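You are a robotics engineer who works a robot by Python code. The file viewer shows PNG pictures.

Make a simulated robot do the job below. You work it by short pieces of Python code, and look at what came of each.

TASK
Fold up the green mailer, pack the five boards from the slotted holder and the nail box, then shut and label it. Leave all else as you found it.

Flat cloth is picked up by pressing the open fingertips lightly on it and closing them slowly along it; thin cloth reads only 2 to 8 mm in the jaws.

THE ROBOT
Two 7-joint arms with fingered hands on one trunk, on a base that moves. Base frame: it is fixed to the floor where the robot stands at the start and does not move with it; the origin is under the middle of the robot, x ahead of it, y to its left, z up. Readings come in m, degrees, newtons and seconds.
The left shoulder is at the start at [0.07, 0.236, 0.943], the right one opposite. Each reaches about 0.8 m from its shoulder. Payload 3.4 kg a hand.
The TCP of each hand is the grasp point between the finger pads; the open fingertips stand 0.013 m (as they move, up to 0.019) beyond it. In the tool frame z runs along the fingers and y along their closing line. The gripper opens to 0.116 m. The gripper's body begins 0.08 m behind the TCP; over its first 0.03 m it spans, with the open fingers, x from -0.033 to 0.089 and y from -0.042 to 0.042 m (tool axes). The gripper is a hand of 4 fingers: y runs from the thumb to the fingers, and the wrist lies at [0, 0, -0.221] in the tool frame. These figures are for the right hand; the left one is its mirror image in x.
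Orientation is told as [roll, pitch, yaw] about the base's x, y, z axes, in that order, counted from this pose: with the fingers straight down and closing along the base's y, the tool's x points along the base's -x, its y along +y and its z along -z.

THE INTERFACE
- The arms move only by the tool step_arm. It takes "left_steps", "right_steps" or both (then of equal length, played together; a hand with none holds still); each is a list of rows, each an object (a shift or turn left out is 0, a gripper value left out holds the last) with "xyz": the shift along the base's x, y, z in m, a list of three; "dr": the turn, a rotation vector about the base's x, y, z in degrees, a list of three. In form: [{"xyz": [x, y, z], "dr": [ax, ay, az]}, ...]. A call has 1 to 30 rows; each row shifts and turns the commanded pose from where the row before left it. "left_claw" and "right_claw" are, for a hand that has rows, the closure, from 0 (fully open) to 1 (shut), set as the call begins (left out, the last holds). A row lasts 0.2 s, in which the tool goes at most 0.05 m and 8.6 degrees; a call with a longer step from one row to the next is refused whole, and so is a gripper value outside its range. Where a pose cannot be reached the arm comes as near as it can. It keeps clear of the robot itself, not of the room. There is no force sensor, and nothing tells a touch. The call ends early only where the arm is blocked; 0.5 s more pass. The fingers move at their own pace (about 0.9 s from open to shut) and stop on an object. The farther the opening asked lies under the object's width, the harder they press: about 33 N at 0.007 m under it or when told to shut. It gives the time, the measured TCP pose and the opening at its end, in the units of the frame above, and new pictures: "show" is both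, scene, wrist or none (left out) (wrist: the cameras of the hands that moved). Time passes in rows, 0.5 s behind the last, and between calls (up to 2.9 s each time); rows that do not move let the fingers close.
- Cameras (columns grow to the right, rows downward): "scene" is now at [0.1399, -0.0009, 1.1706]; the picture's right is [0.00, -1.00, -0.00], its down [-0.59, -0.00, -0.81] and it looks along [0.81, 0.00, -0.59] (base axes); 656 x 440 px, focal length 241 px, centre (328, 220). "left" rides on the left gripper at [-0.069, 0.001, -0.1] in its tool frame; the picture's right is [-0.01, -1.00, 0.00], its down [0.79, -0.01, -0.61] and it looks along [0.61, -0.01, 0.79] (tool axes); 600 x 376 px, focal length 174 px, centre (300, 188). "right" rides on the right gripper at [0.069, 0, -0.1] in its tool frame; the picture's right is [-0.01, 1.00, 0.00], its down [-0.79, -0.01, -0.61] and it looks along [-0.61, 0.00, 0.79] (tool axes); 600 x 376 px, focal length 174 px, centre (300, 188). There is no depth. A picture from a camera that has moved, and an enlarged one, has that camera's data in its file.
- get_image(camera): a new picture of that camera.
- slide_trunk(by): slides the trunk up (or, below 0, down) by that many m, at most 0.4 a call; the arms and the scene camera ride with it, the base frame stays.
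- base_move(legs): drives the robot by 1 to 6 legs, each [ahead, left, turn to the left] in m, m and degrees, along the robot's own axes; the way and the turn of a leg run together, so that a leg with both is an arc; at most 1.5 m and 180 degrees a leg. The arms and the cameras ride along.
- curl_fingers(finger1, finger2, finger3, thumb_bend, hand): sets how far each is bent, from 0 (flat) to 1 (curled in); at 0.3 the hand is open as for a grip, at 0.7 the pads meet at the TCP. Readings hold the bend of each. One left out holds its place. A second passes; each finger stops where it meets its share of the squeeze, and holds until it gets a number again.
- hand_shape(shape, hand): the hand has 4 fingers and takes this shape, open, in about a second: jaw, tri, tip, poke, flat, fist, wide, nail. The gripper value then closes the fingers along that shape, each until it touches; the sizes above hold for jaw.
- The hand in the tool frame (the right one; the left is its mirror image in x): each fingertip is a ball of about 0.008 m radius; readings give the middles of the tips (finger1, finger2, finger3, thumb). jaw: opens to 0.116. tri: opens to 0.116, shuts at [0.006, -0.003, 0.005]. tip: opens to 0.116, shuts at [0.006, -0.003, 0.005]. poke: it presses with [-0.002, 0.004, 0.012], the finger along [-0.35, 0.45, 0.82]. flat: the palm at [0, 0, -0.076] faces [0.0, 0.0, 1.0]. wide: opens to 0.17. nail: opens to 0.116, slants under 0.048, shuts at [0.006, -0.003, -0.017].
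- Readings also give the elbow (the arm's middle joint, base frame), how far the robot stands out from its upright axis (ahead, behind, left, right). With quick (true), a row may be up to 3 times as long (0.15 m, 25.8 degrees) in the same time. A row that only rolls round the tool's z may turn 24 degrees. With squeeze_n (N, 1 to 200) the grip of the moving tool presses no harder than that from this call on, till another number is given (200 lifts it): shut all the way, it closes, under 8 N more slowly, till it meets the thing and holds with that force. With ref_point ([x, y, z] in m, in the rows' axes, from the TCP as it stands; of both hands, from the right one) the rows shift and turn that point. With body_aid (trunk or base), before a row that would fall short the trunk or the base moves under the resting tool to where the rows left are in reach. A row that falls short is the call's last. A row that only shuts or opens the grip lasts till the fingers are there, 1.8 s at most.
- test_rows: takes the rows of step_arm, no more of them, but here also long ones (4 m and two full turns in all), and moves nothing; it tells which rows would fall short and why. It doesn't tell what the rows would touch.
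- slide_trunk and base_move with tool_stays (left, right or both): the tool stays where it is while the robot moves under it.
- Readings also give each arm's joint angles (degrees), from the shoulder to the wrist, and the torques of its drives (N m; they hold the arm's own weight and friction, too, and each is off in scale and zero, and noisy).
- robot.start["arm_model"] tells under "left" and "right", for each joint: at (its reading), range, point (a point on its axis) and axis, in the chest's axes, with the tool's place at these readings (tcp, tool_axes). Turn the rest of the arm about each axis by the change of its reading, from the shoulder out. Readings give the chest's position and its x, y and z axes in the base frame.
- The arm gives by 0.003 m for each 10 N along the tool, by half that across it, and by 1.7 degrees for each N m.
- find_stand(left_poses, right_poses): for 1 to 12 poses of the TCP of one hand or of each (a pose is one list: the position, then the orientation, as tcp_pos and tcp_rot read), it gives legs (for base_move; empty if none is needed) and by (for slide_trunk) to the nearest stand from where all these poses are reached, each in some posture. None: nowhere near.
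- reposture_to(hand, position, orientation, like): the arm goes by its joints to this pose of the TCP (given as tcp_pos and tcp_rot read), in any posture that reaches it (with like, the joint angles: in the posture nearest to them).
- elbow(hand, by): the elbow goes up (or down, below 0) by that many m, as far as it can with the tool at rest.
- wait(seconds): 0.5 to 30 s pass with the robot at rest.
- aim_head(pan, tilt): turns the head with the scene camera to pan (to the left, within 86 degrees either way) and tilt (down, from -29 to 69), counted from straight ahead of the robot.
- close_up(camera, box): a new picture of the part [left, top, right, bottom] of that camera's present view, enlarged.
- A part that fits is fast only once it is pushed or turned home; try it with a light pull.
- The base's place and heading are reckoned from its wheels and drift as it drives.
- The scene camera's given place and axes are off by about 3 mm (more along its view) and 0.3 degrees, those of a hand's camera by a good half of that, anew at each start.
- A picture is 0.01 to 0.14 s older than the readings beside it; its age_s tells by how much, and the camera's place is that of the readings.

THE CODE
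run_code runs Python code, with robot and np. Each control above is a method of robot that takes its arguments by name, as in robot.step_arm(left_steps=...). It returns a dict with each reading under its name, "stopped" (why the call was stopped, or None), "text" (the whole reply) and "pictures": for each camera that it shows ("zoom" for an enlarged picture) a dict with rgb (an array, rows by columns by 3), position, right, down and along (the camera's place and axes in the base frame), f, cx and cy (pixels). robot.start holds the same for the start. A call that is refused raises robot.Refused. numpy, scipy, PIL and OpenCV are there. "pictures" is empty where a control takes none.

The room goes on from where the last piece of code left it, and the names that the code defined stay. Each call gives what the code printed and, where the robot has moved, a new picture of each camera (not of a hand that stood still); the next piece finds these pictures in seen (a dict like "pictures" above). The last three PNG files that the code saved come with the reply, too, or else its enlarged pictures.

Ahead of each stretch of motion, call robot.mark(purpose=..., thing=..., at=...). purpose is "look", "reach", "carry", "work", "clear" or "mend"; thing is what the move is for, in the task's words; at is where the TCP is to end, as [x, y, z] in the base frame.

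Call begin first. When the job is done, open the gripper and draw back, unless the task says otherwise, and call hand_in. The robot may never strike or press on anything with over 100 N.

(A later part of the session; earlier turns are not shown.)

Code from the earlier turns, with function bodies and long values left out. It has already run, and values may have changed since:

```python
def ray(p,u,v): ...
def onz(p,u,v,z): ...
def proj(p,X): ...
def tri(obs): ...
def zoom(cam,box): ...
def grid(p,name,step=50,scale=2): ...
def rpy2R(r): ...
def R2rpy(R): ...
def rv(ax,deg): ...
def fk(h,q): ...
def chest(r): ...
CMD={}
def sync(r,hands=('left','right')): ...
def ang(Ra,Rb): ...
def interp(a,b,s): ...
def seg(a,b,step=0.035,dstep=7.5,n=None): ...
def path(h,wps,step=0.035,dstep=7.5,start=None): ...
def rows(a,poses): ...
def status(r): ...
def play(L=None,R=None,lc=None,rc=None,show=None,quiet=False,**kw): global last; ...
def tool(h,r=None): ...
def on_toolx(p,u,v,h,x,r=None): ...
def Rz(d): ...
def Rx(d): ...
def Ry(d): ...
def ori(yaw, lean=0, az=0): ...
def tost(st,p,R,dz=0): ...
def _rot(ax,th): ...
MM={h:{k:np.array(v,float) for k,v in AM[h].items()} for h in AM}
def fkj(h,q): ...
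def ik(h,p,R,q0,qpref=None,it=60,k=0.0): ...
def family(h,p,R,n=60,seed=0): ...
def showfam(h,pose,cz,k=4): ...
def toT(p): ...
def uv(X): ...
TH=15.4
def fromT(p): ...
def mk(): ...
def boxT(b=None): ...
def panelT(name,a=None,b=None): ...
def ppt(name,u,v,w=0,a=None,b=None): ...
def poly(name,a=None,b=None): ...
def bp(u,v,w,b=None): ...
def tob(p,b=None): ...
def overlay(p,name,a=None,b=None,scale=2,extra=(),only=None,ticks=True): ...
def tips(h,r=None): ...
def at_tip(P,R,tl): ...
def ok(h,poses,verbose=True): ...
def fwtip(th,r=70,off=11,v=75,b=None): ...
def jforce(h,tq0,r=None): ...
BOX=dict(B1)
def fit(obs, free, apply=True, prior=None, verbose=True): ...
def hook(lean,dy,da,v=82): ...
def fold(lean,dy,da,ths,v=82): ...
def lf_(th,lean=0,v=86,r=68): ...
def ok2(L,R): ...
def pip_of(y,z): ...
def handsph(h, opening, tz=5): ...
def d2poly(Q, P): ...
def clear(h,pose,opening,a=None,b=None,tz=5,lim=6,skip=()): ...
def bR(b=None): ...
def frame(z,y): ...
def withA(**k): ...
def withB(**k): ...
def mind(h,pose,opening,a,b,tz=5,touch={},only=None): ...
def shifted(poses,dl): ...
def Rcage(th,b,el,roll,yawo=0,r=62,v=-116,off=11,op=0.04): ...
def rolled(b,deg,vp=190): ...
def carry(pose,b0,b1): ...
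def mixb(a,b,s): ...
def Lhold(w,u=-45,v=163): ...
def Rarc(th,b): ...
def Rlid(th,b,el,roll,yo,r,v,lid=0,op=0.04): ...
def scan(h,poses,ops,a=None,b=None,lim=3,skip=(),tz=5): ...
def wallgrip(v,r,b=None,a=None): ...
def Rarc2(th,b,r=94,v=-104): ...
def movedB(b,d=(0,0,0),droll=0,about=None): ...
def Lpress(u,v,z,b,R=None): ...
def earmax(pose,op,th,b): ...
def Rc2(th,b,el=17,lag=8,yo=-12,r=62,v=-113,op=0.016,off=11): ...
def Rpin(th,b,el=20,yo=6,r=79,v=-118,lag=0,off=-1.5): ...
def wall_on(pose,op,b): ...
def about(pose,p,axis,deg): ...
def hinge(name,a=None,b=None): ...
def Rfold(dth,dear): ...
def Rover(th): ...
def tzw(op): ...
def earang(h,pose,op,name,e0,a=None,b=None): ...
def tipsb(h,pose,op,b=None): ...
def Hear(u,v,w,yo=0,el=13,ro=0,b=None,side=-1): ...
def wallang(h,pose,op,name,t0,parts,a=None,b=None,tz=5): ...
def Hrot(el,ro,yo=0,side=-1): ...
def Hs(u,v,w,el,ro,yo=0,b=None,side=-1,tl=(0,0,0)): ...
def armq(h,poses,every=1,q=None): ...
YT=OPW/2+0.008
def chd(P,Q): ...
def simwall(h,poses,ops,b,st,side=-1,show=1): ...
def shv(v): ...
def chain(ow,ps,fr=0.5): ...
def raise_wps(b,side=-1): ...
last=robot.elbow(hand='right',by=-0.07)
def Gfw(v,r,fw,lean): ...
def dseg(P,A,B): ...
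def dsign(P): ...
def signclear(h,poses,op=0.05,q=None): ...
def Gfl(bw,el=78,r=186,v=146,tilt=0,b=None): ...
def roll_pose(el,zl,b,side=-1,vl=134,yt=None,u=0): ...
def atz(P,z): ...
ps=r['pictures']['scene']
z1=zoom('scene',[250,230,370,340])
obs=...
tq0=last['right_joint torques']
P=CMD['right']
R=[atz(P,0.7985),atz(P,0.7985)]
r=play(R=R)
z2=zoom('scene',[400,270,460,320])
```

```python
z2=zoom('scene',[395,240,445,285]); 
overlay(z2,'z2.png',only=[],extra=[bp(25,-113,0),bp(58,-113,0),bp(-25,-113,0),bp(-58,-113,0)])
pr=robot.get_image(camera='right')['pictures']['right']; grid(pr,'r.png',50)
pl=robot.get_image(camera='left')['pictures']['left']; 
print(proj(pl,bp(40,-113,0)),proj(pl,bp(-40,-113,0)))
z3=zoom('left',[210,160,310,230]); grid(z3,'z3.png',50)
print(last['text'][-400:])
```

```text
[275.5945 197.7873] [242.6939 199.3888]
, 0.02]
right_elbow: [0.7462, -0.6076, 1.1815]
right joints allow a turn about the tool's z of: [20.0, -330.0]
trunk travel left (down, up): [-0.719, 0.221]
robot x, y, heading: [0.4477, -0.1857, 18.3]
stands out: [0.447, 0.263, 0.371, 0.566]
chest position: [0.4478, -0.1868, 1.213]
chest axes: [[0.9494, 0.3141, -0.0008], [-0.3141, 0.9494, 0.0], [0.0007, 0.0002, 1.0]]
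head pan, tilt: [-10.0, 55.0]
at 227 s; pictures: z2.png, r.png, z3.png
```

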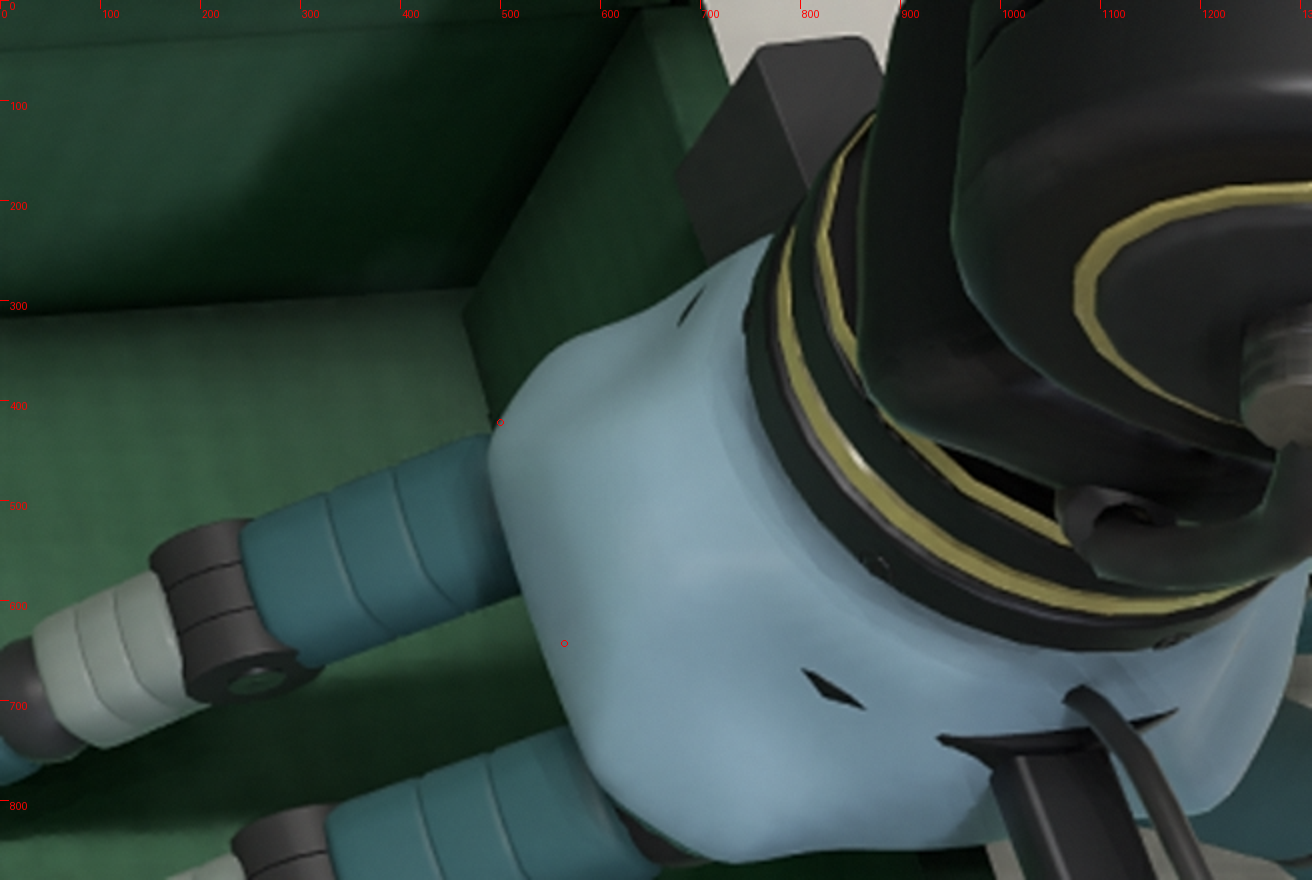

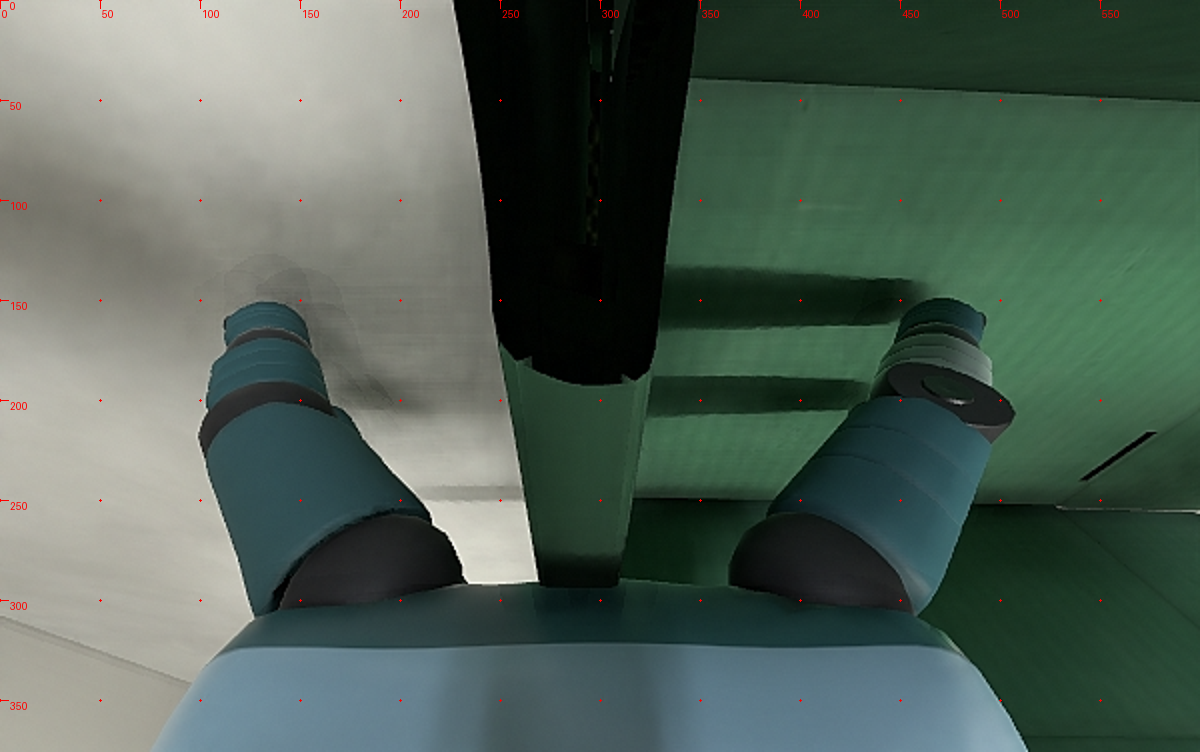

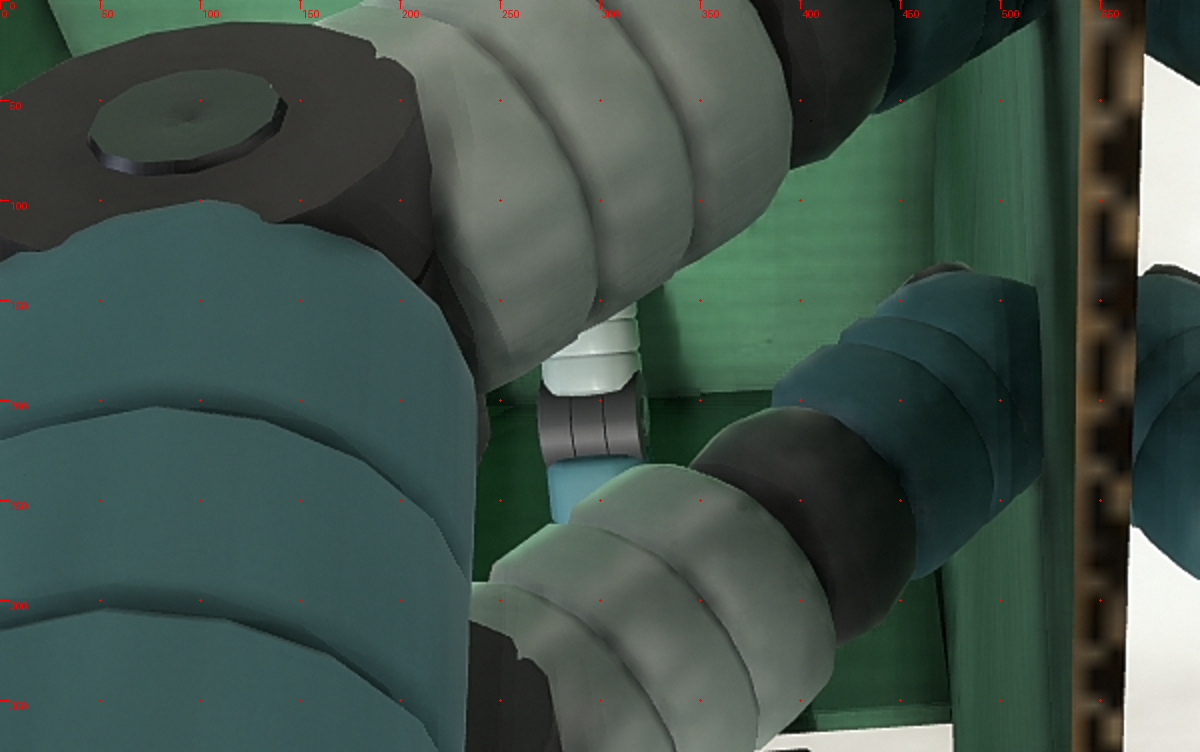

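```python
def boxAtT(X,Y,yawT):
    p=fromT([X,Y,0]); b=dict(BOX); b.update(x=p[0],y=p[1],yaw=TH+yawT,roll=0,pitch=0,z=0.8038); return b
def ddisp(P):
    Q=np.array([toT(p) for p in np.atleast_2d(P)]); lo=np.array([0.545,-0.125,0.79]); hi=np.array([0.70,-0.01,0.885])
    return np.linalg.norm(np.maximum(np.maximum(lo-Q,Q-hi),0),axis=1)
def envclear(h,poses,op=0.05,q=None):
    c,C=chest(last); q=np.array(last[h+'_joint angles'] if q is None else q); out=[]
    S,N=handsph(h,op)
    for p,R in poses:
        q,e,pts=ik(h,C.T@(p-c),C.T@R,q); E=c+C@pts[3]; Wr=p-R[:,2]*0.221
        fa=E+np.outer(np.linspace(0,1,12),Wr-E); rf=np.linspace(0.075,0.055,12); W=p+S[:,:3]@R.T
        out.append([min((dsign(W)-S[:,3]).min(),(dsign(fa)-rf).min()),min((ddisp(W)-S[:,3]).min(),(ddisp(fa)-rf).min()),e])
    return np.array(out)
def ear_wps(b):
    H=lambda u,v,w,ro=0,el=9: Hear(u,v,w,0,el,ro,b,1)
    return [H(-42,215,50),H(-42,176,36),H(-20,165,36),H(0,140,36),H(2,105,36),H(0,160,38,-5),H(5,212,42,-15),H(44,212,42,-15),H(44,176,42,-15),H(20,165,42,-15),H(2,140,40,-10),H(0,88,36),H(0,170,38)]
def side_wps(b):
    return [Hs(0,310,35,13,0,0,b,1),Hs(0,238,35,13,0,-9,b,1)]+raise_wps(b,1)+[roll_pose(el,zl,b,1,134) for el,zl in ((48,95),(64,88),(66,63),(78,56),(88,48),(90,39))]
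print(toT([0.779,0.067,0.803]),toT([0.924,0.066,1.07]),MM['left']['range'])
for X,Y,yw in [(0.72,-0.62,0),(0.72,-0.66,0),(0.72,-0.70,0),(0.76,-0.66,0),(0.72,-0.62,15),(0.72,-0.66,15),(0.72,-0.60,30),(0.74,-0.64,25)]:
    b=boxAtT(X,Y,yw); W=ear_wps(b); S=side_wps(b)
    pre=[(bp(0,230,160,b),bR(b)@Hrot(35,0,0,1))]
    print((X,Y,yw)); e=envclear('left',path('left',pre+W+S,0.08,20),0.09); print('  sign %.3f disp %.3f ik %.3f'%(e[:,0].min(),e[:,1].min(),e[:,2].max()))
    print('  ok',ok('left',pre+W+S))
```

```text
[ 0.7688 -0.1423  0.803 ] [ 0.9084 -0.1817  1.07  ] [[ -66.  170.]
 [ -23.  147.]
 [-147.  147.]
 [   2.  144.]
 [-164.  164.]
 [-115.  115.]
 [-172.  172.]]
(0.72, -0.62, 0)
  sign 0.001 disp -0.035 ik 0.290
left left hand would fall short: row 23, 24, 25, 26, 27 (row 23: joint 7 at its end (1 is at the shoulder); short by 0.007 m and 7.0 degrees; no clear posture reaches the last pose from here; it does with the base -0.071 m ahead and -0.071 to the left; it does with
  ok False
(0.72, -0.66, 0)
  sign 0.021 disp -0.033 ik 0.328
left left hand would fall short: row 22, 23, 24, 25, 26, 27 (row 22: the arm would meet the other arm; short by 0.011 m and 20.0 degrees; no clear posture reaches the last pose from here; it does with the base 0.0 m ahead and -0.1 to the left; it does with the tool
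  ok False
(0.72, -0.7, 0)
  sign 0.032 disp -0.022 ik 0.367
left left hand would fall short: row 20, 21, 22, 23, 24, 25, 26, 27 (row 20: the arm would meet the other arm; short by 0.011 m and 6.0 degrees; no clear posture reaches the last pose from here; it does with the base 0.0 m ahead and -0.2 to the left; with body_aid 
  ok False
(0.76, -0.66, 0)
  sign -0.005 disp -0.011 ik 0.332
left left hand would fall short: row 22, 23, 24, 25, 26, 27 (row 22: the arm would meet the robot's body; short by 0.002 m and 4.0 degrees; no clear posture reaches the last pose from here; it does with the base 0.0 m ahead and -0.1 to the left; it does with the to
  ok False
(0.72, -0.62, 15)
  sign 0.093 disp -0.051 ik 0.107
left left hand would fall short: row 23, 25, 26, 27 (row 23: the arm would meet the other arm; short by 0.007 m and 7.0 degrees; no clear posture reaches the last pose from here; it does with the base -0.071 m ahead and -0.071 to the left; it does with the tool tur
  ok False
(0.72, -0.66, 15)
  sign 0.108 disp -0.042 ik 0.201
left left hand would fall short: row 22, 23, 24, 25, 26, 27 (row 22: the arm would meet the other arm; short by 0.011 m and 20.0 degrees; no clear posture reaches the last pose from here; it does with the base 0.0 m ahead and -0.1 to the left; with body_aid the rob
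  ok False
(0.72, -0.6, 30)
  sign 0.128 disp 0.014 ik 0.304
left left hand would fall short: row 1, 2, 3, 4, 5, 6, 7, 8, 9, 10, 11, 12, 13, 14, 15, 16, 17, 18, 19, 20, 21, 22, 23, 26, 27 (row 1: the arm would meet the robot's body; short by 0.069 m and 52.0 degrees; no clear posture reaches the last pose from here; it does 
  ok False
(0.74, -0.64, 25)
  sign 0.125 disp -0.008 ik 0.341
left left hand would fall short: row 1, 2, 3, 4, 5, 6, 7, 8, 9, 10, 11, 12, 13, 14, 15, 16, 17, 18, 19, 20, 21, 22, 23, 24, 25, 26, 27 (row 1: joint 5 at its end (1 is at the shoulder); short by 0.027 m and 21.0 degrees; no clear posture reaches the last pose from 
  ok False
at 227 s; pictures: scene
```

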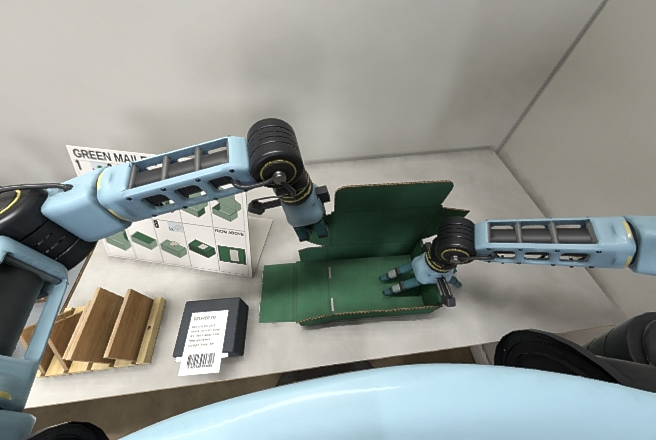

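```python
def virt(poses,st):
    # st=(X_t,Y_t,heading_T,dz): poses as they would lie for the robot if it stood there
    x,y,hd=last['robot x, y, heading']; p1=fromT([st[0],st[1],0]); Q=Rz(hd-(TH+st[2]))
    return [(np.array([x,y,0])+Q@(p-p1)-[0,0,st[3]],Q@R) for p,R in poses]
def envclear(h,poses,op=0.05,q=None,st=None,show=False):
    c,C=chest(last); q=np.array(last[h+'_joint angles'] if q is None else q); out=[]
    if st is not None:
        c=np.r_[fromT([st[0],st[1],0])[:2],c[2]+st[3]]; C=Rz(TH+st[2])
    S,N=handsph(h,op)
    for i,(p,R) in enumerate(poses):
        q,e,pts=ik(h,C.T@(p-c),C.T@R,q); E=c+C@pts[3]; Wr=p-R[:,2]*0.221
        fa=E+np.outer(np.linspace(0,1,12),Wr-E); rf=np.linspace(0.075,0.055,12); W=p+S[:,:3]@R.T
        out.append([min((dsign(W)-S[:,3]).min(),(dsign(fa)-rf).min()),min((ddisp(W)-S[:,3]).min(),(ddisp(fa)-rf).min()),e])
        if show and i%show==0: print(i,np.round(q),'elb',np.round(toT(E),2),'wr',np.round(toT(Wr),2),np.round(out[-1],3))
    return np.array(out)
b=boxAtT(0.72,-0.68,0); W=ear_wps(b); S=side_wps(b); pre=[(bp(0,230,160,b),bR(b)@Hrot(35,0,0,1))]
e=envclear('left',path('left',pre+W+S,0.08,20),0.09,show=2)
```

```text
0 [  80.   21.  -85.  114. -110.   81.   71.] elb [0.7  0.03 1.17] wr [ 0.73 -0.27  1.19] [0.114 0.183 0.   ]
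2 [  82.   23.  -93.  124. -127.   70.   49.] elb [0.69 0.03 1.18] wr [ 0.68 -0.27  1.16] [0.134 0.189 0.   ]
4 [  84.   25. -102.  127. -142.   52.   23.] elb [0.69 0.04 1.18] wr [ 0.66 -0.26  1.13] [0.168 0.202 0.   ]
6 [  91.   23. -113.  123. -149.   29.   -4.] elb [0.7  0.04 1.21] wr [ 0.68 -0.25  1.1 ] [0.165 0.188 0.   ]
8 [ 103.   11. -124.  112. -152.    3.  -25.] elb [ 0.71 -0.01  1.26] wr [ 0.72 -0.27  1.09] [0.14  0.196 0.   ]
10 [  47.   21. -104.   91. -163.  -16.  -64.] elb [0.62 0.02 1.03] wr [ 0.68 -0.25  0.89] [ 0.09  -0.004  0.   ]
12 [  47.    8. -104.   76. -162.  -19.  -61.] elb [ 0.63 -0.04  1.02] wr [ 0.7  -0.3   0.87] [0.087 0.01  0.   ]
14 [  48.   -7. -106.   58. -161.  -23.  -57.] elb [ 0.64 -0.11  1.03] wr [ 0.72 -0.36  0.87] [0.102 0.044 0.   ]
16 [  53.   15. -109.   80. -156.  -23.  -48.] elb [ 0.65 -0.    1.04] wr [ 0.72 -0.25  0.88] [0.055 0.003 0.   ]
18 [  56.    4. -111.   65. -156.  -29.  -42.] elb [ 0.66 -0.06  1.05] wr [ 0.76 -0.29  0.88] [0.05 0.03 0.  ]
20 [  51.    1. -107.   68. -157.  -22.  -51.] elb [ 0.65 -0.07  1.03] wr [ 0.72 -0.32  0.88] [0.085 0.031 0.   ]
22 [  49.   -1. -106.   65. -161.  -21.  -58.] elb [ 0.64 -0.08  1.03] wr [ 0.72 -0.33  0.88] [0.091 0.032 0.   ]
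24 [  53.   21. -108.   85. -162.  -22.  -59.] elb [0.64 0.02 1.05] wr [ 0.72 -0.22  0.88] [ 0.049 -0.008  0.   ]
26 [  43.   24.  -98.   92. -159.   -9.  -69.] elb [0.61 0.04 1.02] wr [ 0.69 -0.23  0.89] [ 0.08  -0.011  0.   ]
28 [  45.   23.  -96.   98. -163.   -4.  -92.] elb [0.62 0.03 1.03] wr [ 0.68 -0.25  0.93] [0.099 0.019 0.   ]
30 [  52.   18.  -99.   95. -163.   -5. -113.] elb [0.64 0.01 1.04] wr [ 0.7  -0.27  0.95] [0.098 0.043 0.   ]
32 [  57.   11. -102.   90. -163.   -6. -131.] elb [ 0.66 -0.02  1.06] wr [ 0.71 -0.31  0.96] [0.098 0.067 0.   ]
34 [  77.   -1. -114.   89. -155.    3. -128.] elb [ 0.7  -0.08  1.14] wr [ 0.72 -0.35  1.02] [0.118 0.148 0.   ]
36 [ 115.  -22. -134.   83. -154.   -7.  -81.] elb [ 0.67 -0.17  1.3 ] wr [ 0.72 -0.42  1.09] [0.204 0.283 0.069]
38 [ 123.  -22. -143.   75. -163.  -20.  -52.] elb [ 0.66 -0.17  1.33] wr [ 0.72 -0.48  1.09] [0.229 0.314 0.221]
40 [ 122.  -22. -146.   58. -163.  -45.  -37.] elb [ 0.67 -0.16  1.32] wr [ 0.72 -0.57  1.08] [0.238 0.329 0.335]
at 227 s; pictures: none, as the robot has not moved
```

```python
def Rfw(b,v=-50,r=56,fw=89):
    p=ppt('fw',-80-r,v,-1.5,withA(fw=fw),b); return (p,boxT(b)[0]@ori(90))
def ear_wps(b,el=28):
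    H=lambda u,v,w,ro=0: Hear(u,v,w,0,el,ro,b,1)
    return [H(-44,200,100),H(-44,184,33),H(-22,172,33),H(0,146,33),H(2,110,33),H(0,165,38,-5),H(8,222,44,-15),H(45,222,44,-15),H(45,182,43,-15),H(22,170,43,-15),H(2,146,40,-10),H(0,95,33),H(0,170,38)]
def rollp(el,zl,b,vl=134,u=0,sg=1): return Hs(u,vl,zl,el,90*sg,0,b,1,tl=(0,-sg*YT,0.005))
def side_wps(b,sg=1,u=0):
    return [Hs(0,315,45,26,0,0,b,1),Hs(0,240,40,26,0,0,b,1),Hs(u,231,70,22,15*sg,0,b,1),Hs(u,203,97,20,42*sg,0,b,1),Hs(u,175,112,18,70*sg,0,b,1),rollp(18,86,b,139,u,sg),rollp(27,89,b,135.5,u,sg)]+[rollp(el,zl,b,134,u,sg) for el,zl in ((48,95),(64,88),(66,63),(78,56),(88,48),(90,39))]
def lead(b): return [(bp(20,220,250,BOX),ori(60,15,105)),(bp(-20,240,210,b),ori(-20,30,105))]
def rlead(b): return [atz(CMD['right'],0.93),atz(Rfw(BOX),0.93),Rfw(BOX),Rfw(b)]
for X,Y,yw in [(0.72,-0.56,0),(0.72,-0.60,0),(0.76,-0.60,0),(0.72,-0.58,10)]:
    b=boxAtT(X,Y,yw)
    for sg,u in ((1,0),(-1,-18)):
        L=lead(b)+ear_wps(b)+side_wps(b,sg,u)
        e=envclear('left',path('left',L,0.08,20),0.07); print((X,Y,yw),sg,'sign %.3f disp %.3f ik %.3f'%(e[:,0].min(),e[:,1].min(),e[:,2].max()),ok2(L,rlead(b)))
t=robot.test_rows(left_steps=rows(CMD['left'],L[:5])); print(t['text'])
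```

```text
["left hand would fall short: row 24, 25, 26, 27, 28 (row 24: the arm would meet the robot's body; short by 0.007 m and 8.0 degrees; another posture of the arm reaches the last pose; with body_aid the robot looks for a place from which the rows are in reach)", 'right hand would fall short: row 2, 3, 4, 5, 6, 7, 8, 9, 10, 11, 12, 13, 14, 15, 16, 17, 18, 19, 20, 21, 22, 23, 24, 25, 26, 27, 28 (row 2: joint 4 at its end (1 is at the shoulder); short by 0.088 m and 78.0 degrees; the last pose is in reach with the trunk m']
(0.72, -0.56, 0) 1 sign 0.019 disp -0.010 ik 0.270 False
['right hand would fall short: row 2, 3, 4, 5, 6, 7, 8, 9, 10, 11, 12, 13, 14, 15, 16, 17, 18, 19, 20, 21, 22, 23, 24, 25, 26, 27, 28 (row 2: joint 4 at its end (1 is at the shoulder); short by 0.088 m and 78.0 degrees; the last pose is in reach with the trunk m']
(0.72, -0.56, 0) -1 sign 0.019 disp -0.010 ik 0.004 False
["left hand would fall short: row 24, 25, 26, 27, 28 (row 24: the arm would meet the robot's body; short by 0.011 m and 12.0 degrees; no clear posture reaches the last pose from here; it does with the base -0.071 m ahead and -0.071 to the left; it does with the ", 'right hand would fall short: row 2, 3, 4 (row 2: joint 4 at its end (1 is at the shoulder); short by 0.088 m and 78.0 degrees; another posture of the arm reaches the last pose; with body_aid the robot looks for a place from which the rows are in reach)']
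(0.72, -0.6, 0) 1 sign 0.021 disp 0.003 ik 0.272 False
["left hand would fall short: row 27, 28 (row 27: the arm would meet the robot's body; short by 0.005 m and 3.0 degrees; no clear posture reaches the last pose from here; it does with the base -0.071 m ahead and -0.071 to the left; it does with the tool turned b", 'right hand would fall short: row 2, 3, 4 (row 2: joint 4 at its end (1 is at the shoulder); short by 0.088 m and 78.0 degrees; another posture of the arm reaches the last pose; with body_aid the robot looks for a place from which the rows are in reach)']
(0.72, -0.6, 0) -1 sign 0.021 disp 0.003 ik 0.052 False
["left hand would fall short: row 24, 25, 26, 27, 28 (row 24: the arm would meet the robot's body; short by 0.011 m and 12.0 degrees; no clear posture reaches the last pose from here; it does with the base 0.0 m ahead and -0.1 to the left; it does with the tool ", 'right hand would fall short: row 2, 3, 4 (row 2: joint 4 at its end (1 is at the shoulder); short by 0.088 m and 78.0 degrees; another posture of the arm reaches the last pose; with body_aid the robot looks for a place from which the rows are in reach)']
(0.76, -0.6, 0) 1 sign -0.013 disp 0.018 ik 0.284 False
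["left hand would fall short: row 27, 28 (row 27: the arm would meet the robot's body; short by 0.007 m and 5.0 degrees; no clear posture reaches the last pose from here; it does with the base -0.071 m ahead and -0.071 to the left; it does with the tool turned b", 'right hand would fall short: row 2, 3, 4 (row 2: joint 4 at its end (1 is at the shoulder); short by 0.088 m and 78.0 degrees; another posture of the arm reaches the last pose; with body_aid the robot looks for a place from which the rows are in reach)']
(0.76, -0.6, 0) -1 sign -0.013 disp 0.018 ik 0.079 False
["left hand would fall short: row 28 (row 28: the arm would meet the robot's body; short by 0.005 m and 1.0 degrees; the last pose is in reach with the trunk moved by -0.05 m; with body_aid the robot looks for a place from which the rows are in reach)", 'right hand would fall short: row 2, 3, 4 (row 2: joint 4 at its end (1 is at the shoulder); short by 0.088 m and 78.0 degrees; another posture of the arm reaches the last pose; with body_aid the robot looks for a place from which the rows are in reach)']
(0.72, -0.58, 10) 1 sign 0.082 disp -0.008 ik 0.014 False
["left hand would fall short: row 27, 28 (row 27: the arm would meet the robot's body; short by 0.006 m and 5.0 degrees; the last pose is in reach with the trunk moved by -0.05 m; with body_aid the robot looks for a place from which the rows are in reach)", 'right hand would fall short: row 2, 3, 4 (row 2: joint 4 at its end (1 is at the shoulder); short by 0.088 m and 78.0 degrees; another posture of the arm reaches the last pose; with body_aid the robot looks for a place from which the rows are in reach)']
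(0.72, -0.58, 10) -1 sign 0.082 disp -0.008 ik 0.014 False
every row is in reach
left fingertips at the last pose, as now bent (base frame): [[0.765, -0.23, 0.851], [0.757, -0.214, 0.817], [0.746, -0.219, 0.817], [0.754, -0.234, 0.851]]
at 227 s; pictures: scene
```

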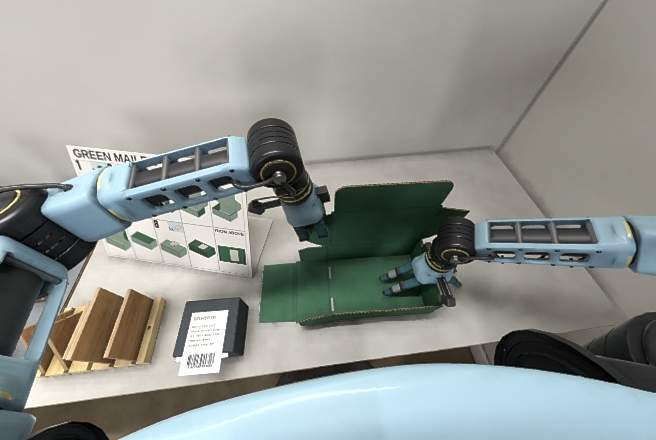

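```python
bT=boxAtT(0.72,-0.56,0)
def simears(L,op,b,a0):
    a=dict(a0); mx={'feL':0,'beL':0}
    for i,P in enumerate(L):
        out=[]
        for n in ('feL','beL'):
            rest=max(a0[n],mx[n]*0.5); 
            # start from where it was; spring back only while free
            e=earang('left',P,op,n,a[n],a,b)
            cur=e[0]
            while cur-1>=rest:
                e2=earang('left',P,op,n,cur-1,a,b)
                if e2[0]>cur-1: break
                cur-=1; e=e2
            a[n]=cur; mx[n]=max(mx[n],cur); out.append((n,round(cur),str(e[1]),e[2],e[3].tolist()))
        print(i,np.round(tob(P[0],b)),out,'|',clear('left',P,op,a,b,lim=4,skip=('feL','beL')))
    return a
def ear_wps(b,el=28):
    H=lambda u,v,w,ro=0: Hear(u,v,w,0,el,ro,b,1)
    return [H(-50,200,100),H(-50,178,33),H(-22,170,33),H(0,146,33),H(2,108,33),H(0,165,38,-5),H(8,225,44,-15),H(50,225,44,-15),H(50,182,44,-15),H(22,170,44,-15),H(2,146,40,-10),H(0,95,33),H(0,170,38)]
W=ear_wps(bT); L=path('left',W[1:],0.008,5,start=W[0])
a=simears(L,0.09,bT,withA(fw=88,bw=88))
```

```text
0, 'f2tip', 72, [143.0, 199.0])] | 
2 [-50. 193.  78.] [('feL', -6, 'f3tip', 3, [-139.0, 199.0]), ('beL', 0, 'f2tip', 72, [136.0, 197.0])] | 
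3 [-50. 190.  70.] [('feL', -6, 'f3tip', 2, [-132.0, 197.0]), ('beL', 0, 'f2tip', 71, [128.0, 194.0])] | 
4 [-50. 188.  63.] [('feL', -6, 'f3tip', 2, [-124.0, 194.0]), ('beL', 0, 'f2mid', 71, [124.0, 198.0])] | 
5 [-50. 185.  55.] [('feL', -6, 'f3mid', 3, [-120.0, 198.0]), ('beL', 0, 'f2mid', 71, [117.0, 196.0])] | 
6 [-50. 183.  48.] [('feL', -6, 'thmid', 2, [-150.0, 185.0]), ('beL', 0, 'f2mid', 70, [113.0, 200.0])] | 
7 [-50. 180.  40.] [('feL', -6, 'thmid', 1, [-146.0, 189.0]), ('beL', 0, 'f2mid', 70, [106.0, 197.0])] | 
8 [-50. 178.  33.] [('feL', -6, 'thmid', 1, [-142.0, 193.0]), ('beL', 0, 'f2mid', 69, [98.0, 195.0])] | 
9 [-43. 176.  33.] [('feL', -1, 'thmid', 0, [-142.0, 189.0]), ('beL', 0, 'f2mid', 62, [102.0, 200.0])] | 
10 [-36. 174.  33.] [('feL', 6, 'thtip', 0, [-128.0, 160.0]), ('beL', 0, 'f2mid', 55, [102.0, 198.0])] | 
11 [-29. 172.  33.] [('feL', 16, 'thtip', 0, [-127.0, 157.0]), ('beL', 0, 'f2mid', 48, [102.0, 196.0])] | 
12 [-22. 170.  33.] [('feL', 27, 'thtip', 0, [-127.0, 156.0]), ('beL', 0, 'f2mid', 41, [103.0, 194.0])] | 
13 [-18. 165.  33.] [('feL', 38, 'thtip', 0, [-127.0, 152.0]), ('beL', 0, 'f2mid', 36, [106.0, 196.0])] | 
14 [-13. 160.  33.] [('feL', 50, 'thtip', 0, [-127.0, 149.0]), ('beL', 0, 'f2mid', 32, [110.0, 197.0])] | 
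15 [ -9. 156.  33.] [('feL', 63, 'thtip', 0, [-127.0, 148.0]), ('beL', 0, 'f2mid', 27, [110.0, 193.0])] | 
16 [ -4. 151.  33.] [('feL', 75, 'thtip', 0, [-127.0, 148.0]), ('beL', 0, 'f2mid', 23, [114.0, 194.0])] | 
17 [ -0. 146.  33.] [('feL', 86, 'thtip', 0, [-126.0, 149.0]), ('beL', 0, 'f2prox', 17, [117.0, 196.0])] | 
18 [  0. 138.  33.] [('feL', 101, 'thtip', 0, [-126.0, 147.0]), ('beL', 0, 'f2prox', 17, [117.0, 189.0])] | 
19 [  1. 131.  33.] [('feL', 116, 'thtip', 0, [-126.0, 147.0]), ('beL', 0, 'f2prox', 16, [117.0, 181.0])] | 
20 [  1. 123.  33.] [('feL', 129, 'thtip', 0, [-126.0, 149.0]), ('beL', 0, 'f2prox', 16, [117.0, 173.0])] | 
21 [  2. 116.  33.] [('feL', 138, 'thtip', 0, [-126.0, 153.0]), ('beL', 0, 'f2prox', 15, [117.0, 166.0])] | 
22 [  2. 108.  33.] [('feL', 146, 'thtip', 0, [-126.0, 157.0]), ('beL', 0, 'f2prox', 15, [117.0, 158.0])] | 
23 [  2. 115.  34.] [('feL', 139, 'thtip', 0, [-127.0, 153.0]), ('beL', 0, 'f2prox', 15, [118.0, 166.0])] | 
24 [  2. 122.  34.] [('feL', 130, 'thtip', 0, [-129.0, 150.0]), ('beL', 0, 'f2prox', 16, [118.0, 173.0])] | 
25 [  1. 129.  35.] [('feL', 119, 'thtip', 0, [-130.0, 148.0]), ('beL', 0, 'f1prox', 16, [151.0, 162.0])] | 
26 [  1. 136.  36.] [('feL', 106, 'thtip', 0, [-131.0, 148.0]), ('beL', 0, 'f1prox', 17, [152.0, 170.0])] | 
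27 [  1. 144.  36.] [('feL', 93, 'thtip', 0, [-132.0, 150.0]), ('beL', 0, 'f1prox', 17, [152.0, 177.0])] | 
28 [  0. 151.  37.] [('feL', 80, 'thtip', 0, [-133.0, 153.0]), ('beL', 0, 'f1prox', 17, [152.0, 185.0])] | 
29 [  0. 158.  37.] [('feL', 74, 'thtip', 3, [-134.0, 155.0]), ('beL', 0, 'f1mid', 18, [149.0, 185.0])] | 
30 [ -0. 165.  38.] [('feL', 74, 'thtip', 9, [-135.0, 157.0]), ('beL', 0, 'f1mid', 18, [145.0, 186.0])] | 
31 [  1. 172.  39.] [('feL', 74, 'thtip', 16, [-137.0, 161.0]), ('beL', 0, 'f1mid', 17, [145.0, 194.0])] | 
32 [  2. 180.  40.] [('feL', 74, 'thtip', 22, [-138.0, 164.0]), ('beL', 0, 'f1mid', 16, [141.0, 196.0])] | 
33 [  3. 188.  40.] [('feL', 74, 'thtip', 28, [-140.0, 168.0]), ('beL', 0, 'f1mid', 16, [138.0, 197.0])] | 
34 [  4. 195.  41.] [('feL', 74, 'thtip', 35, [-141.0, 171.0]), ('beL', 0, 'f1mid', 15, [131.0, 192.0])] | 
35 [  5. 202.  42.] [('feL', 74, 'thtip', 41, [-143.0, 175.0]), ('beL', 0, 'f1tip', 14, [127.0, 193.0])] | 
36 [  6. 210.  42.] [('feL', 74, 'thtip', 47, [-144.0, 178.0]), ('beL', 0, 'f1tip', 14, [127.0, 201.0])] | 
37 [  7. 218.  43.] [('feL', 74, 'thtip', 54, [-146.0, 182.0]), ('beL', 0, 'f1tip', 17, [127.0, 209.0])] | 
38 [  8. 225.  44.] [('feL', 74, 'thtip', 60, [-147.0, 185.0]), ('beL', 0, 'f1tip', 22, [127.0, 217.0])] | 
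39 [ 15. 225.  44.] [('feL', 74, 'thtip', 58, [-147.0, 192.0]), ('beL', 0, 'f1tip', 19, [127.0, 218.0])] | 
40 [ 22. 225.  44.] [('feL', 74, 'thtip', 56, [-147.0, 199.0]), ('beL', 0, 'f1tip', 17, [127.0, 218.0])] | 
41 [ 29. 225.  44.] [('feL', 74, 'thtip', 55, [-147.0, 205.0]), ('beL', 0, 'f1tip', 16, [127.0, 218.0])] | 
42 [ 36. 225.  44.] [('feL', 74, 'thtip', 55, [-146.0, 212.0]), ('beL', 0, 'f1tip', 17, [128.0, 218.0])] | 
43 [ 43. 225.  44.] [('feL', 74, 'thtip', 56, [-146.0, 219.0]), ('beL', 0, 'f1tip', 20, [128.0, 218.0])] | 
44 [ 50. 225.  44.] [('feL', 74, 'thtip', 57, [-146.0, 226.0]), ('beL', 0, 'f1tip', 24, [128.0, 218.0])] | 
45 [ 50. 218.  44.] [('feL', 74, 'thtip', 50, [-146.0, 224.0]), ('beL', 0, 'f1tip', 19, [128.0, 211.0])] | 
46 [ 50. 211.  44.] [('feL', 74, 'thtip', 43, [-146.0, 222.0]), ('beL', 0, 'f1tip', 15, [128.0, 203.0])] | 
47 [ 50. 204.  44.] [('feL', 74, 'thtip', 36, [-146.0, 220.0]), ('beL', 0, 'f1tip', 13, [128.0, 196.0])] | 
48 [ 50. 196.  44.] [('feL', 74, 'thtip', 30, [-146.0, 218.0]), ('beL', 0, 'f2tip', 10, [95.0, 206.0])] | 
49 [ 50. 189.  44.] [('feL', 74, 'thtip', 23, [-146.0, 216.0]), ('beL', 0, 'f2tip', 6, [95.0, 199.0])] | 
50 [ 50. 182.  44.] [('feL', 74, 'thtip', 17, [-146.0, 213.0]), ('beL', 0, 'f2tip', 5, [95.0, 192.0])] | 
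51 [ 43. 179.  44.] [('feL', 74, 'thtip', 11, [-146.0, 206.0]), ('beL', 2, 'f2mid', 1, [98.0, 195.0])] | 
52 [ 36. 176.  44.] [('feL', 74, 'thtip', 6, [-146.0, 198.0]), ('beL', 8, 'f2tip', 0, [95.0, 185.0])] | 
53 [ 29. 173.  44.] [('feL', 74, 'thtip', 4, [-147.0, 191.0]), ('beL', 15, 'f2tip', 1, [94.0, 182.0])] | 
54 [ 22. 170.  44.] [('feL', 74, 'thtip', 3, [-147.0, 183.0]), ('beL', 22, 'f2tip', 1, [94.0, 180.0])] | 
55 [ 17. 164.  43.] [('feL', 75, 'thtip', 1, [-145.0, 176.0]), ('beL', 31, 'f1tip', 0, [127.0, 156.0])] | 
56 [ 12. 158.  42.] [('feL', 79, 'thtip', 0, [-144.0, 169.0]), ('beL', 45, 'f1tip', 0, [127.0, 151.0])] | 
57 [  7. 152.  41.] [('feL', 85, 'thtip', 0, [-142.0, 161.0]), ('beL', 61, 'f1tip', 0, [126.0, 148.0])] | 
58 [  2. 146.  40.] [('feL', 93, 'thtip', 0, [-140.0, 154.0]), ('beL', 77, 'f1tip', 0, [126.0, 147.0])] | 
59 [  2. 139.  39.] [('feL', 105, 'thtip', 0, [-138.0, 151.0]), ('beL', 94, 'f1tip', 0, [126.0, 144.0])] | 
60 [  1. 131.  38.] [('feL', 117, 'thtip', 0, [-136.0, 151.0]), ('beL', 113, 'f1tip', 0, [126.0, 142.0])] | 
61 [  1. 124.  37.] [('feL', 128, 'thtip', 0, [-134.0, 151.0]), ('beL', 128, 'f1tip', 0, [126.0, 144.0])] | 
62 [  1. 117.  36.] [('feL', 138, 'thtip', 0, [-132.0, 153.0]), ('beL', 140, 'f1tip', 0, [126.0, 148.0])] | 
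63 [  1. 110.  35.] [('feL', 146, 'thtip', 0, [-130.0, 157.0]), ('beL', 148, 'f1tip', 0, [126.0, 153.0])] | 
64 [  0. 102.  34.] [('feL', 152, 'thtip', 0, [-128.0, 161.0]), ('beL', 153, 'f1tip', 0, [126.0, 159.0])] | 
65 [ 0. 95. 33.] [('feL', 157, 'thtip', 0, [-126.0, 166.0]), ('beL', 157, 'f1tip', 0, [126.0, 166.0])] | 
66 [  0. 102.  34.] [('feL', 152, 'thtip', 0, [-127.0, 160.0]), ('beL', 152, 'f1tip', 0, [127.0, 160.0])] | 
67 [  0. 110.  34.] [('feL', 146, 'thtip', 0, [-127.0, 155.0]), ('beL', 146, 'f1tip', 0, [127.0, 155.0])] | 
68 [ -0. 118.  34.] [('feL', 138, 'thtip', 0, [-128.0, 150.0]), ('beL', 138, 'f1tip', 0, [128.0, 150.0])] | 
69 [ -0. 125.  35.] [('feL', 127, 'thtip', 0, [-128.0, 147.0]), ('beL', 127, 'f1tip', 0, [128.0, 147.0])] | 
70 [  0. 132.  36.] [('feL', 113, 'thtip', 0, [-129.0, 146.0]), ('beL', 113, 'f1tip', 0, [129.0, 146.0])] | 
71 [  0. 140.  36.] [('feL', 98, 'thtip', 0, [-129.0, 147.0]), ('beL', 98, 'f1tip', 0, [129.0, 147.0])] | 
72 [  0. 148.  36.] [('feL', 83, 'thtip', 0, [-130.0, 150.0]), ('beL', 83, 'f1tip', 0, [130.0, 150.0])] | 
73 [ -0. 155.  37.] [('feL', 79, 'thtip', 5, [-130.0, 152.0]), ('beL', 79, 'f1tip', 5, [130.0, 152.0])] | 
74 [  0. 162.  38.] [('feL', 79, 'thtip', 12, [-131.0, 154.0]), ('beL', 79, 'f1tip', 12, [131.0, 154.0])] | 
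75 [  0. 170.  38.] [('feL', 79, 'thtip', 20, [-131.0, 155.0]), ('beL', 79, 'f1tip', 20, [131.0, 155.0])] |
at 227 s; pictures: none, as the robot has not moved
```

```python
def ear_wps(b,el=28):
    H=lambda u,v,w,ro=0: Hear(u,v,w,0,el,ro,b,1)
    return [H(-72,205,100,15),H(-70,184,40,15),H(-28,178,40,15),H(-4,164,40,15),H(8,142,38,10),H(6,116,35,4),H(4,175,38,-4),H(14,224,42,-15),H(66,224,42,-15),H(68,184,40,-15),H(28,178,40,-15),H(4,164,40,-15),H(-4,142,38,-10),H(0,116,34,0),H(0,88,33),H(0,170,38)]
W=ear_wps(bT); L=path('left',W[1:],0.016,8,start=W[0])
a=simears(L,0.06,bT,withA(fw=88,bw=88))
```

```text
0 [-72. 200.  85.] [('feL', -6, 'f3tip', 11, [-139.0, 210.0]), ('beL', 0, 'f2mid', 103, [162.0, 217.0])] | 
1 [-71. 194.  70.] [('feL', -6, 'f3tip', 7, [-124.0, 205.0]), ('beL', 0, 'f2mid', 99, [154.0, 224.0])] | 
2 [-70. 189.  55.] [('feL', -6, 'f3tip', 4, [-109.0, 200.0]), ('beL', 0, 'f2prox', 95, [147.0, 231.0])] | 
3 [-70. 184.  40.] [('feL', -6, 'f3tip', 3, [-94.0, 194.0]), ('beL', 0, 'f2prox', 92, [132.0, 226.0])] | 
4 [-56. 182.  40.] [('feL', 3, 'f3tip', 0, [-94.0, 190.0]), ('beL', 0, 'f2prox', 79, [133.0, 224.0])] | 
5 [-42. 180.  40.] [('feL', 15, 'f3tip', 1, [-93.0, 188.0]), ('beL', 0, 'f2prox', 65, [133.0, 222.0])] | 
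6 [-28. 178.  40.] [('feL', 27, 'thtip', 0, [-126.0, 169.0]), ('beL', 0, 'f2prox', 51, [133.0, 221.0])] | 
7 [-16. 171.  40.] [('feL', 43, 'thtip', 0, [-125.0, 167.0]), ('beL', 0, 'f2prox', 37, [134.0, 214.0])] | 
8 [ -4. 164.  40.] [('feL', 59, 'thtip', 0, [-125.0, 169.0]), ('beL', 0, 'f2prox', 24, [134.0, 207.0])] | 
9 [  2. 153.  39.] [('feL', 74, 'thtip', 0, [-125.0, 167.0]), ('beL', 0, 'f2prox', 15, [132.0, 197.0])] | 
10 [  8. 142.  38.] [('feL', 89, 'thtip', 0, [-125.0, 169.0]), ('beL', 0, 'f2prox', 9, [129.0, 187.0])] | 
11 [  7. 129.  36.] [('feL', 106, 'thtip', 0, [-126.0, 167.0]), ('beL', 0, 'f2prox', 11, [125.0, 175.0])] | 
12 [  6. 116.  35.] [('feL', 121, 'thtip', 0, [-126.0, 169.0]), ('beL', 0, 'f2prox', 12, [122.0, 163.0])] | 
13 [  6. 131.  36.] [('feL', 105, 'thtip', 0, [-127.0, 167.0]), ('beL', 0, 'f2prox', 13, [121.0, 179.0])] | 
14 [  5. 146.  36.] [('feL', 89, 'thtip', 1, [-129.0, 169.0]), ('beL', 0, 'f2prox', 14, [120.0, 194.0])] | 
15 [  4. 160.  37.] [('feL', 73, 'thtip', 0, [-131.0, 174.0]), ('beL', 0, 'f1prox', 17, [153.0, 192.0])] | 
16 [  4. 175.  38.] [('feL', 61, 'thtip', 1, [-133.0, 182.0]), ('beL', 0, 'f1mid', 20, [149.0, 201.0])] | 
17 [  6. 187.  39.] [('feL', 61, 'thtip', 9, [-135.0, 191.0]), ('beL', 0, 'f1mid', 20, [142.0, 201.0])] | 
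18 [  9. 200.  40.] [('feL', 61, 'thtip', 18, [-137.0, 200.0]), ('beL', 0, 'f1mid', 22, [135.0, 202.0])] | 
19 [ 12. 212.  41.] [('feL', 61, 'thtip', 29, [-139.0, 209.0]), ('beL', 0, 'f1tip', 23, [128.0, 202.0])] | 
20 [ 14. 224.  42.] [('feL', 61, 'thtip', 40, [-142.0, 218.0]), ('beL', 0, 'f1tip', 26, [127.0, 215.0])] | 
21 [ 27. 224.  42.] [('feL', 61, 'thtip', 42, [-141.0, 229.0]), ('beL', 0, 'f1tip', 18, [128.0, 215.0])] | 
22 [ 40. 224.  42.] [('feL', 61, 'thtip', 47, [-141.0, 240.0]), ('beL', 0, 'f1tip', 14, [128.0, 215.0])] | 
23 [ 53. 224.  42.] [('feL', 61, 'thtip', 55, [-140.0, 252.0]), ('beL', 0, 'f1tip', 15, [129.0, 215.0])] | 
24 [ 66. 224.  42.] [('feL', 61, 'thtip', 63, [-140.0, 263.0]), ('beL', 0, 'f1tip', 23, [129.0, 215.0])] | 
25 [ 67. 211.  41.] [('feL', 61, 'thtip', 56, [-139.0, 257.0]), ('beL', 0, 'f1tip', 16, [129.0, 202.0])] | 
26 [ 67. 197.  41.] [('feL', 61, 'thtip', 50, [-138.0, 251.0]), ('beL', 0, 'f2tip', 12, [95.0, 206.0])] | 
27 [ 68. 184.  40.] [('feL', 61, 'f3tip', 43, [-105.0, 245.0]), ('beL', 0, 'f2tip', 9, [94.0, 193.0])] | 
28 [ 55. 182.  40.] [('feL', 61, 'f3tip', 31, [-106.0, 232.0]), ('beL', 4, 'f2tip', 0, [94.0, 190.0])] | 
29 [ 41. 180.  40.] [('feL', 61, 'thtip', 19, [-139.0, 220.0]), ('beL', 15, 'f2tip', 0, [93.0, 188.0])] | 
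30 [ 28. 178.  40.] [('feL', 61, 'thtip', 6, [-139.0, 207.0]), ('beL', 27, 'f1tip', 0, [126.0, 169.0])] | 
31 [ 16. 171.  40.] [('feL', 72, 'thtip', 1, [-139.0, 192.0]), ('beL', 43, 'f1tip', 0, [125.0, 167.0])] | 
32 [  4. 164.  40.] [('feL', 74, 'thtip', 0, [-140.0, 179.0]), ('beL', 59, 'f1tip', 0, [125.0, 169.0])] | 
33 [ -0. 153.  39.] [('feL', 84, 'thtip', 0, [-138.0, 169.0]), ('beL', 74, 'f1tip', 0, [125.0, 165.0])] | 
34 [ -4. 142.  38.] [('feL', 96, 'thtip', 0, [-136.0, 162.0]), ('beL', 89, 'f1tip', 0, [126.0, 165.0])] | 
35 [ -2. 129.  36.] [('feL', 112, 'thtip', 0, [-131.0, 162.0]), ('beL', 108, 'f1tip', 0, [126.0, 162.0])] | 
36 [  0. 116.  34.] [('feL', 125, 'thtip', 0, [-127.0, 165.0]), ('beL', 125, 'f1tip', 0, [127.0, 165.0])] | 
37 [ -0. 102.  34.] [('feL', 138, 'thtip', 0, [-126.0, 172.0]), ('beL', 138, 'f1tip', 0, [126.0, 172.0])] | 
38 [ 0. 88. 33.] [('feL', 146, 'thtip', 0, [-126.0, 181.0]), ('beL', 147, 'f1tip', 1, [126.0, 181.0])] | 
39 [  0. 102.  34.] [('feL', 138, 'thtip', 0, [-127.0, 172.0]), ('beL', 138, 'f1tip', 0, [127.0, 172.0])] | 
40 [  0. 115.  35.] [('feL', 126, 'thtip', 0, [-128.0, 165.0]), ('beL', 126, 'f1tip', 0, [128.0, 165.0])] | 
41 [  0. 129.  36.] [('feL', 110, 'thtip', 0, [-128.0, 162.0]), ('beL', 110, 'f1tip', 0, [128.0, 162.0])] | 
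42 [  0. 143.  36.] [('feL', 92, 'thtip', 0, [-129.0, 163.0]), ('beL', 92, 'f1tip', 0, [129.0, 163.0])] | 
43 [  0. 156.  37.] [('feL', 75, 'thtip', 0, [-130.0, 168.0]), ('beL', 75, 'f1tip', 0, [130.0, 168.0])] | 
44 [  0. 170.  38.] [('feL', 74, 'thtip', 12, [-131.0, 172.0]), ('beL', 74, 'f1tip', 12, [131.0, 172.0])] |
at 227 s; pictures: none, as the robot has not moved
```

```python
pl=robot.get_image(camera='left')['pictures']['left']
z3=zoom('left',[90,0,330,150]); overlay(z3,'z3.png',only=['base','owL','feL','fw','beL'],extra=[bp(u,115,0) for u in (-58,-25,25,58)])
pr=robot.get_image(camera='right')['pictures']['right']; overlay(pr,'r.png',only=['base','roR'],extra=[bp(u,115,0) for u in (-58,-25,25,58)])
```

```text
at 227 s; pictures: z3.png, r.png
```

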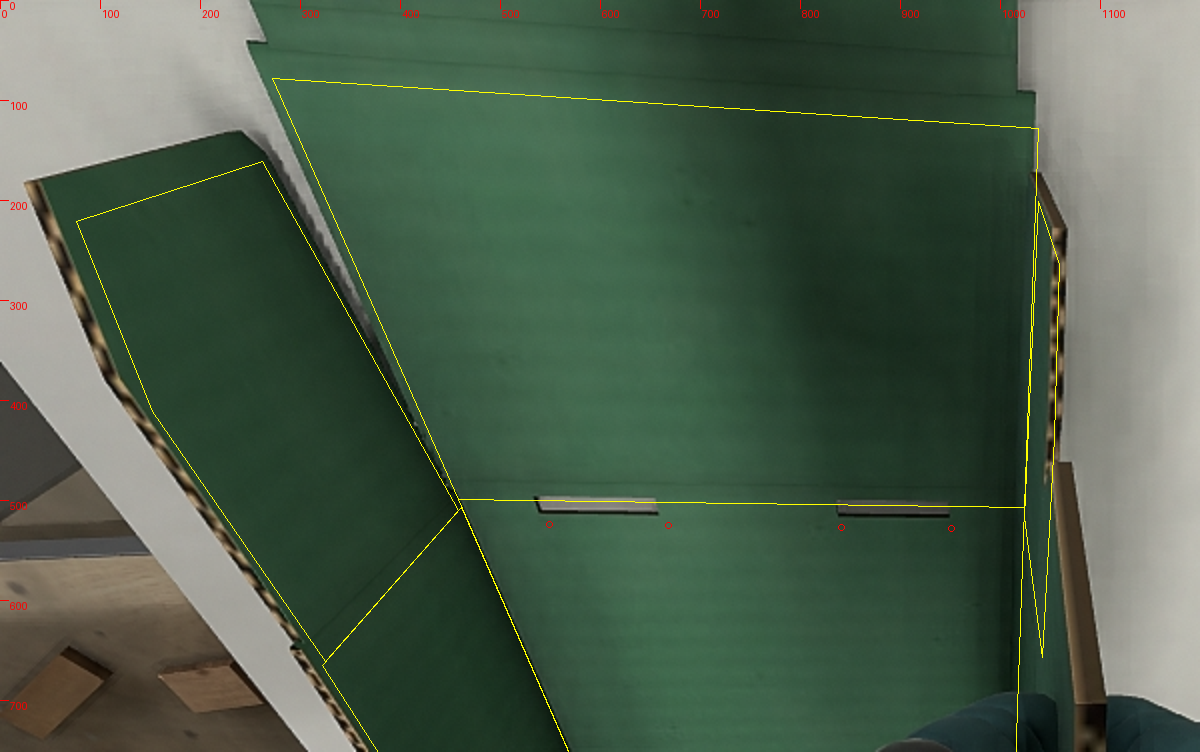

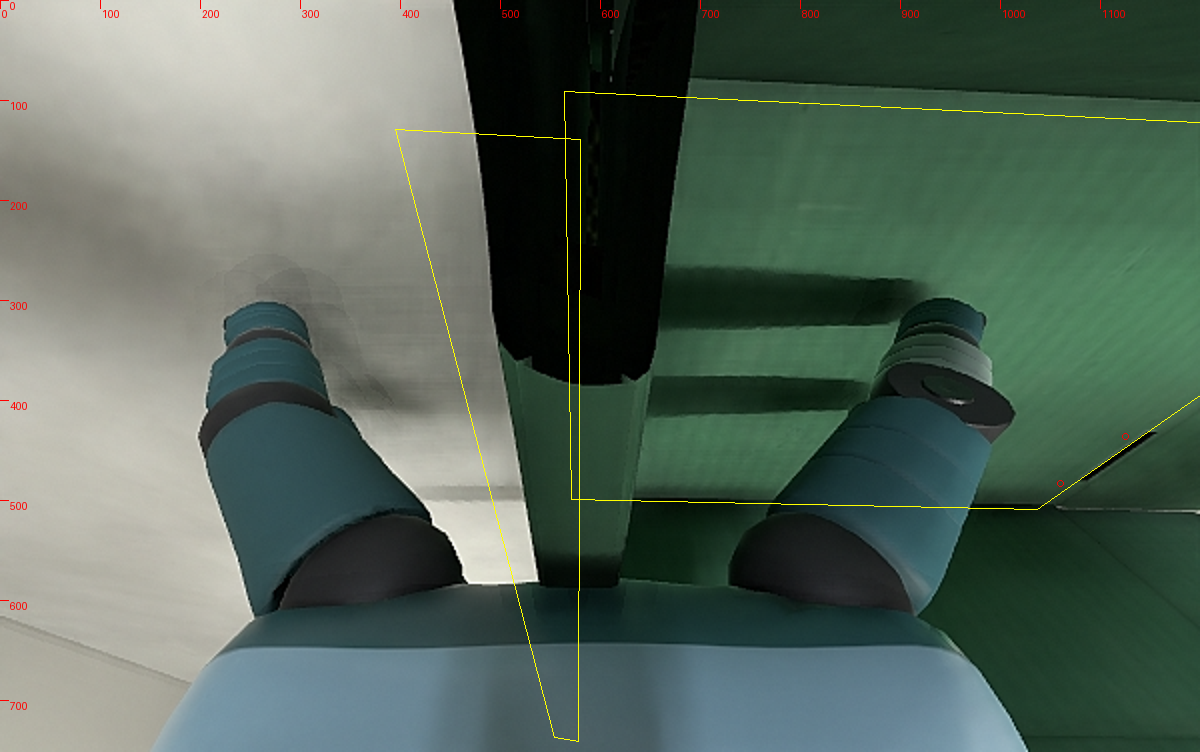

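```python
bs=dict(BOX)
obs=[(z3,'base',-58,115,537,504),(z3,'base',-25,115,657,506),(z3,'base',25,115,838,508),(z3,'base',58,115,949,509),(z3,'owL',-80,206,247,42),(z3,'owL',80,206,1035,92),(z3,'feL',-143,193.5,33,182,-1.5),(pr,'base',25,115,1152,432),(pr,'base',58,115,1085,480)]
fit(obs,['x','y','yaw','feL'])
SOFF=np.array([BOX['x']-bs['x'],BOX['y']-bs['y']]); print(SOFF,tob(tool('right')[0]),tob(CMD['right'][0]))
```

```text
{'x': 0.8016, 'y': -0.2438, 'yaw': 12.5, 'feL': -6.1} res mm [0.1 0.3 1.2 0.9 0.4 1.1 0.4 2.5 3.1]
[-0.0022  0.0056] [  -6.3 -115.3    0.5] [  -7.6 -117.3   -5.3]
at 227 s; pictures: none, as the robot has not moved
```

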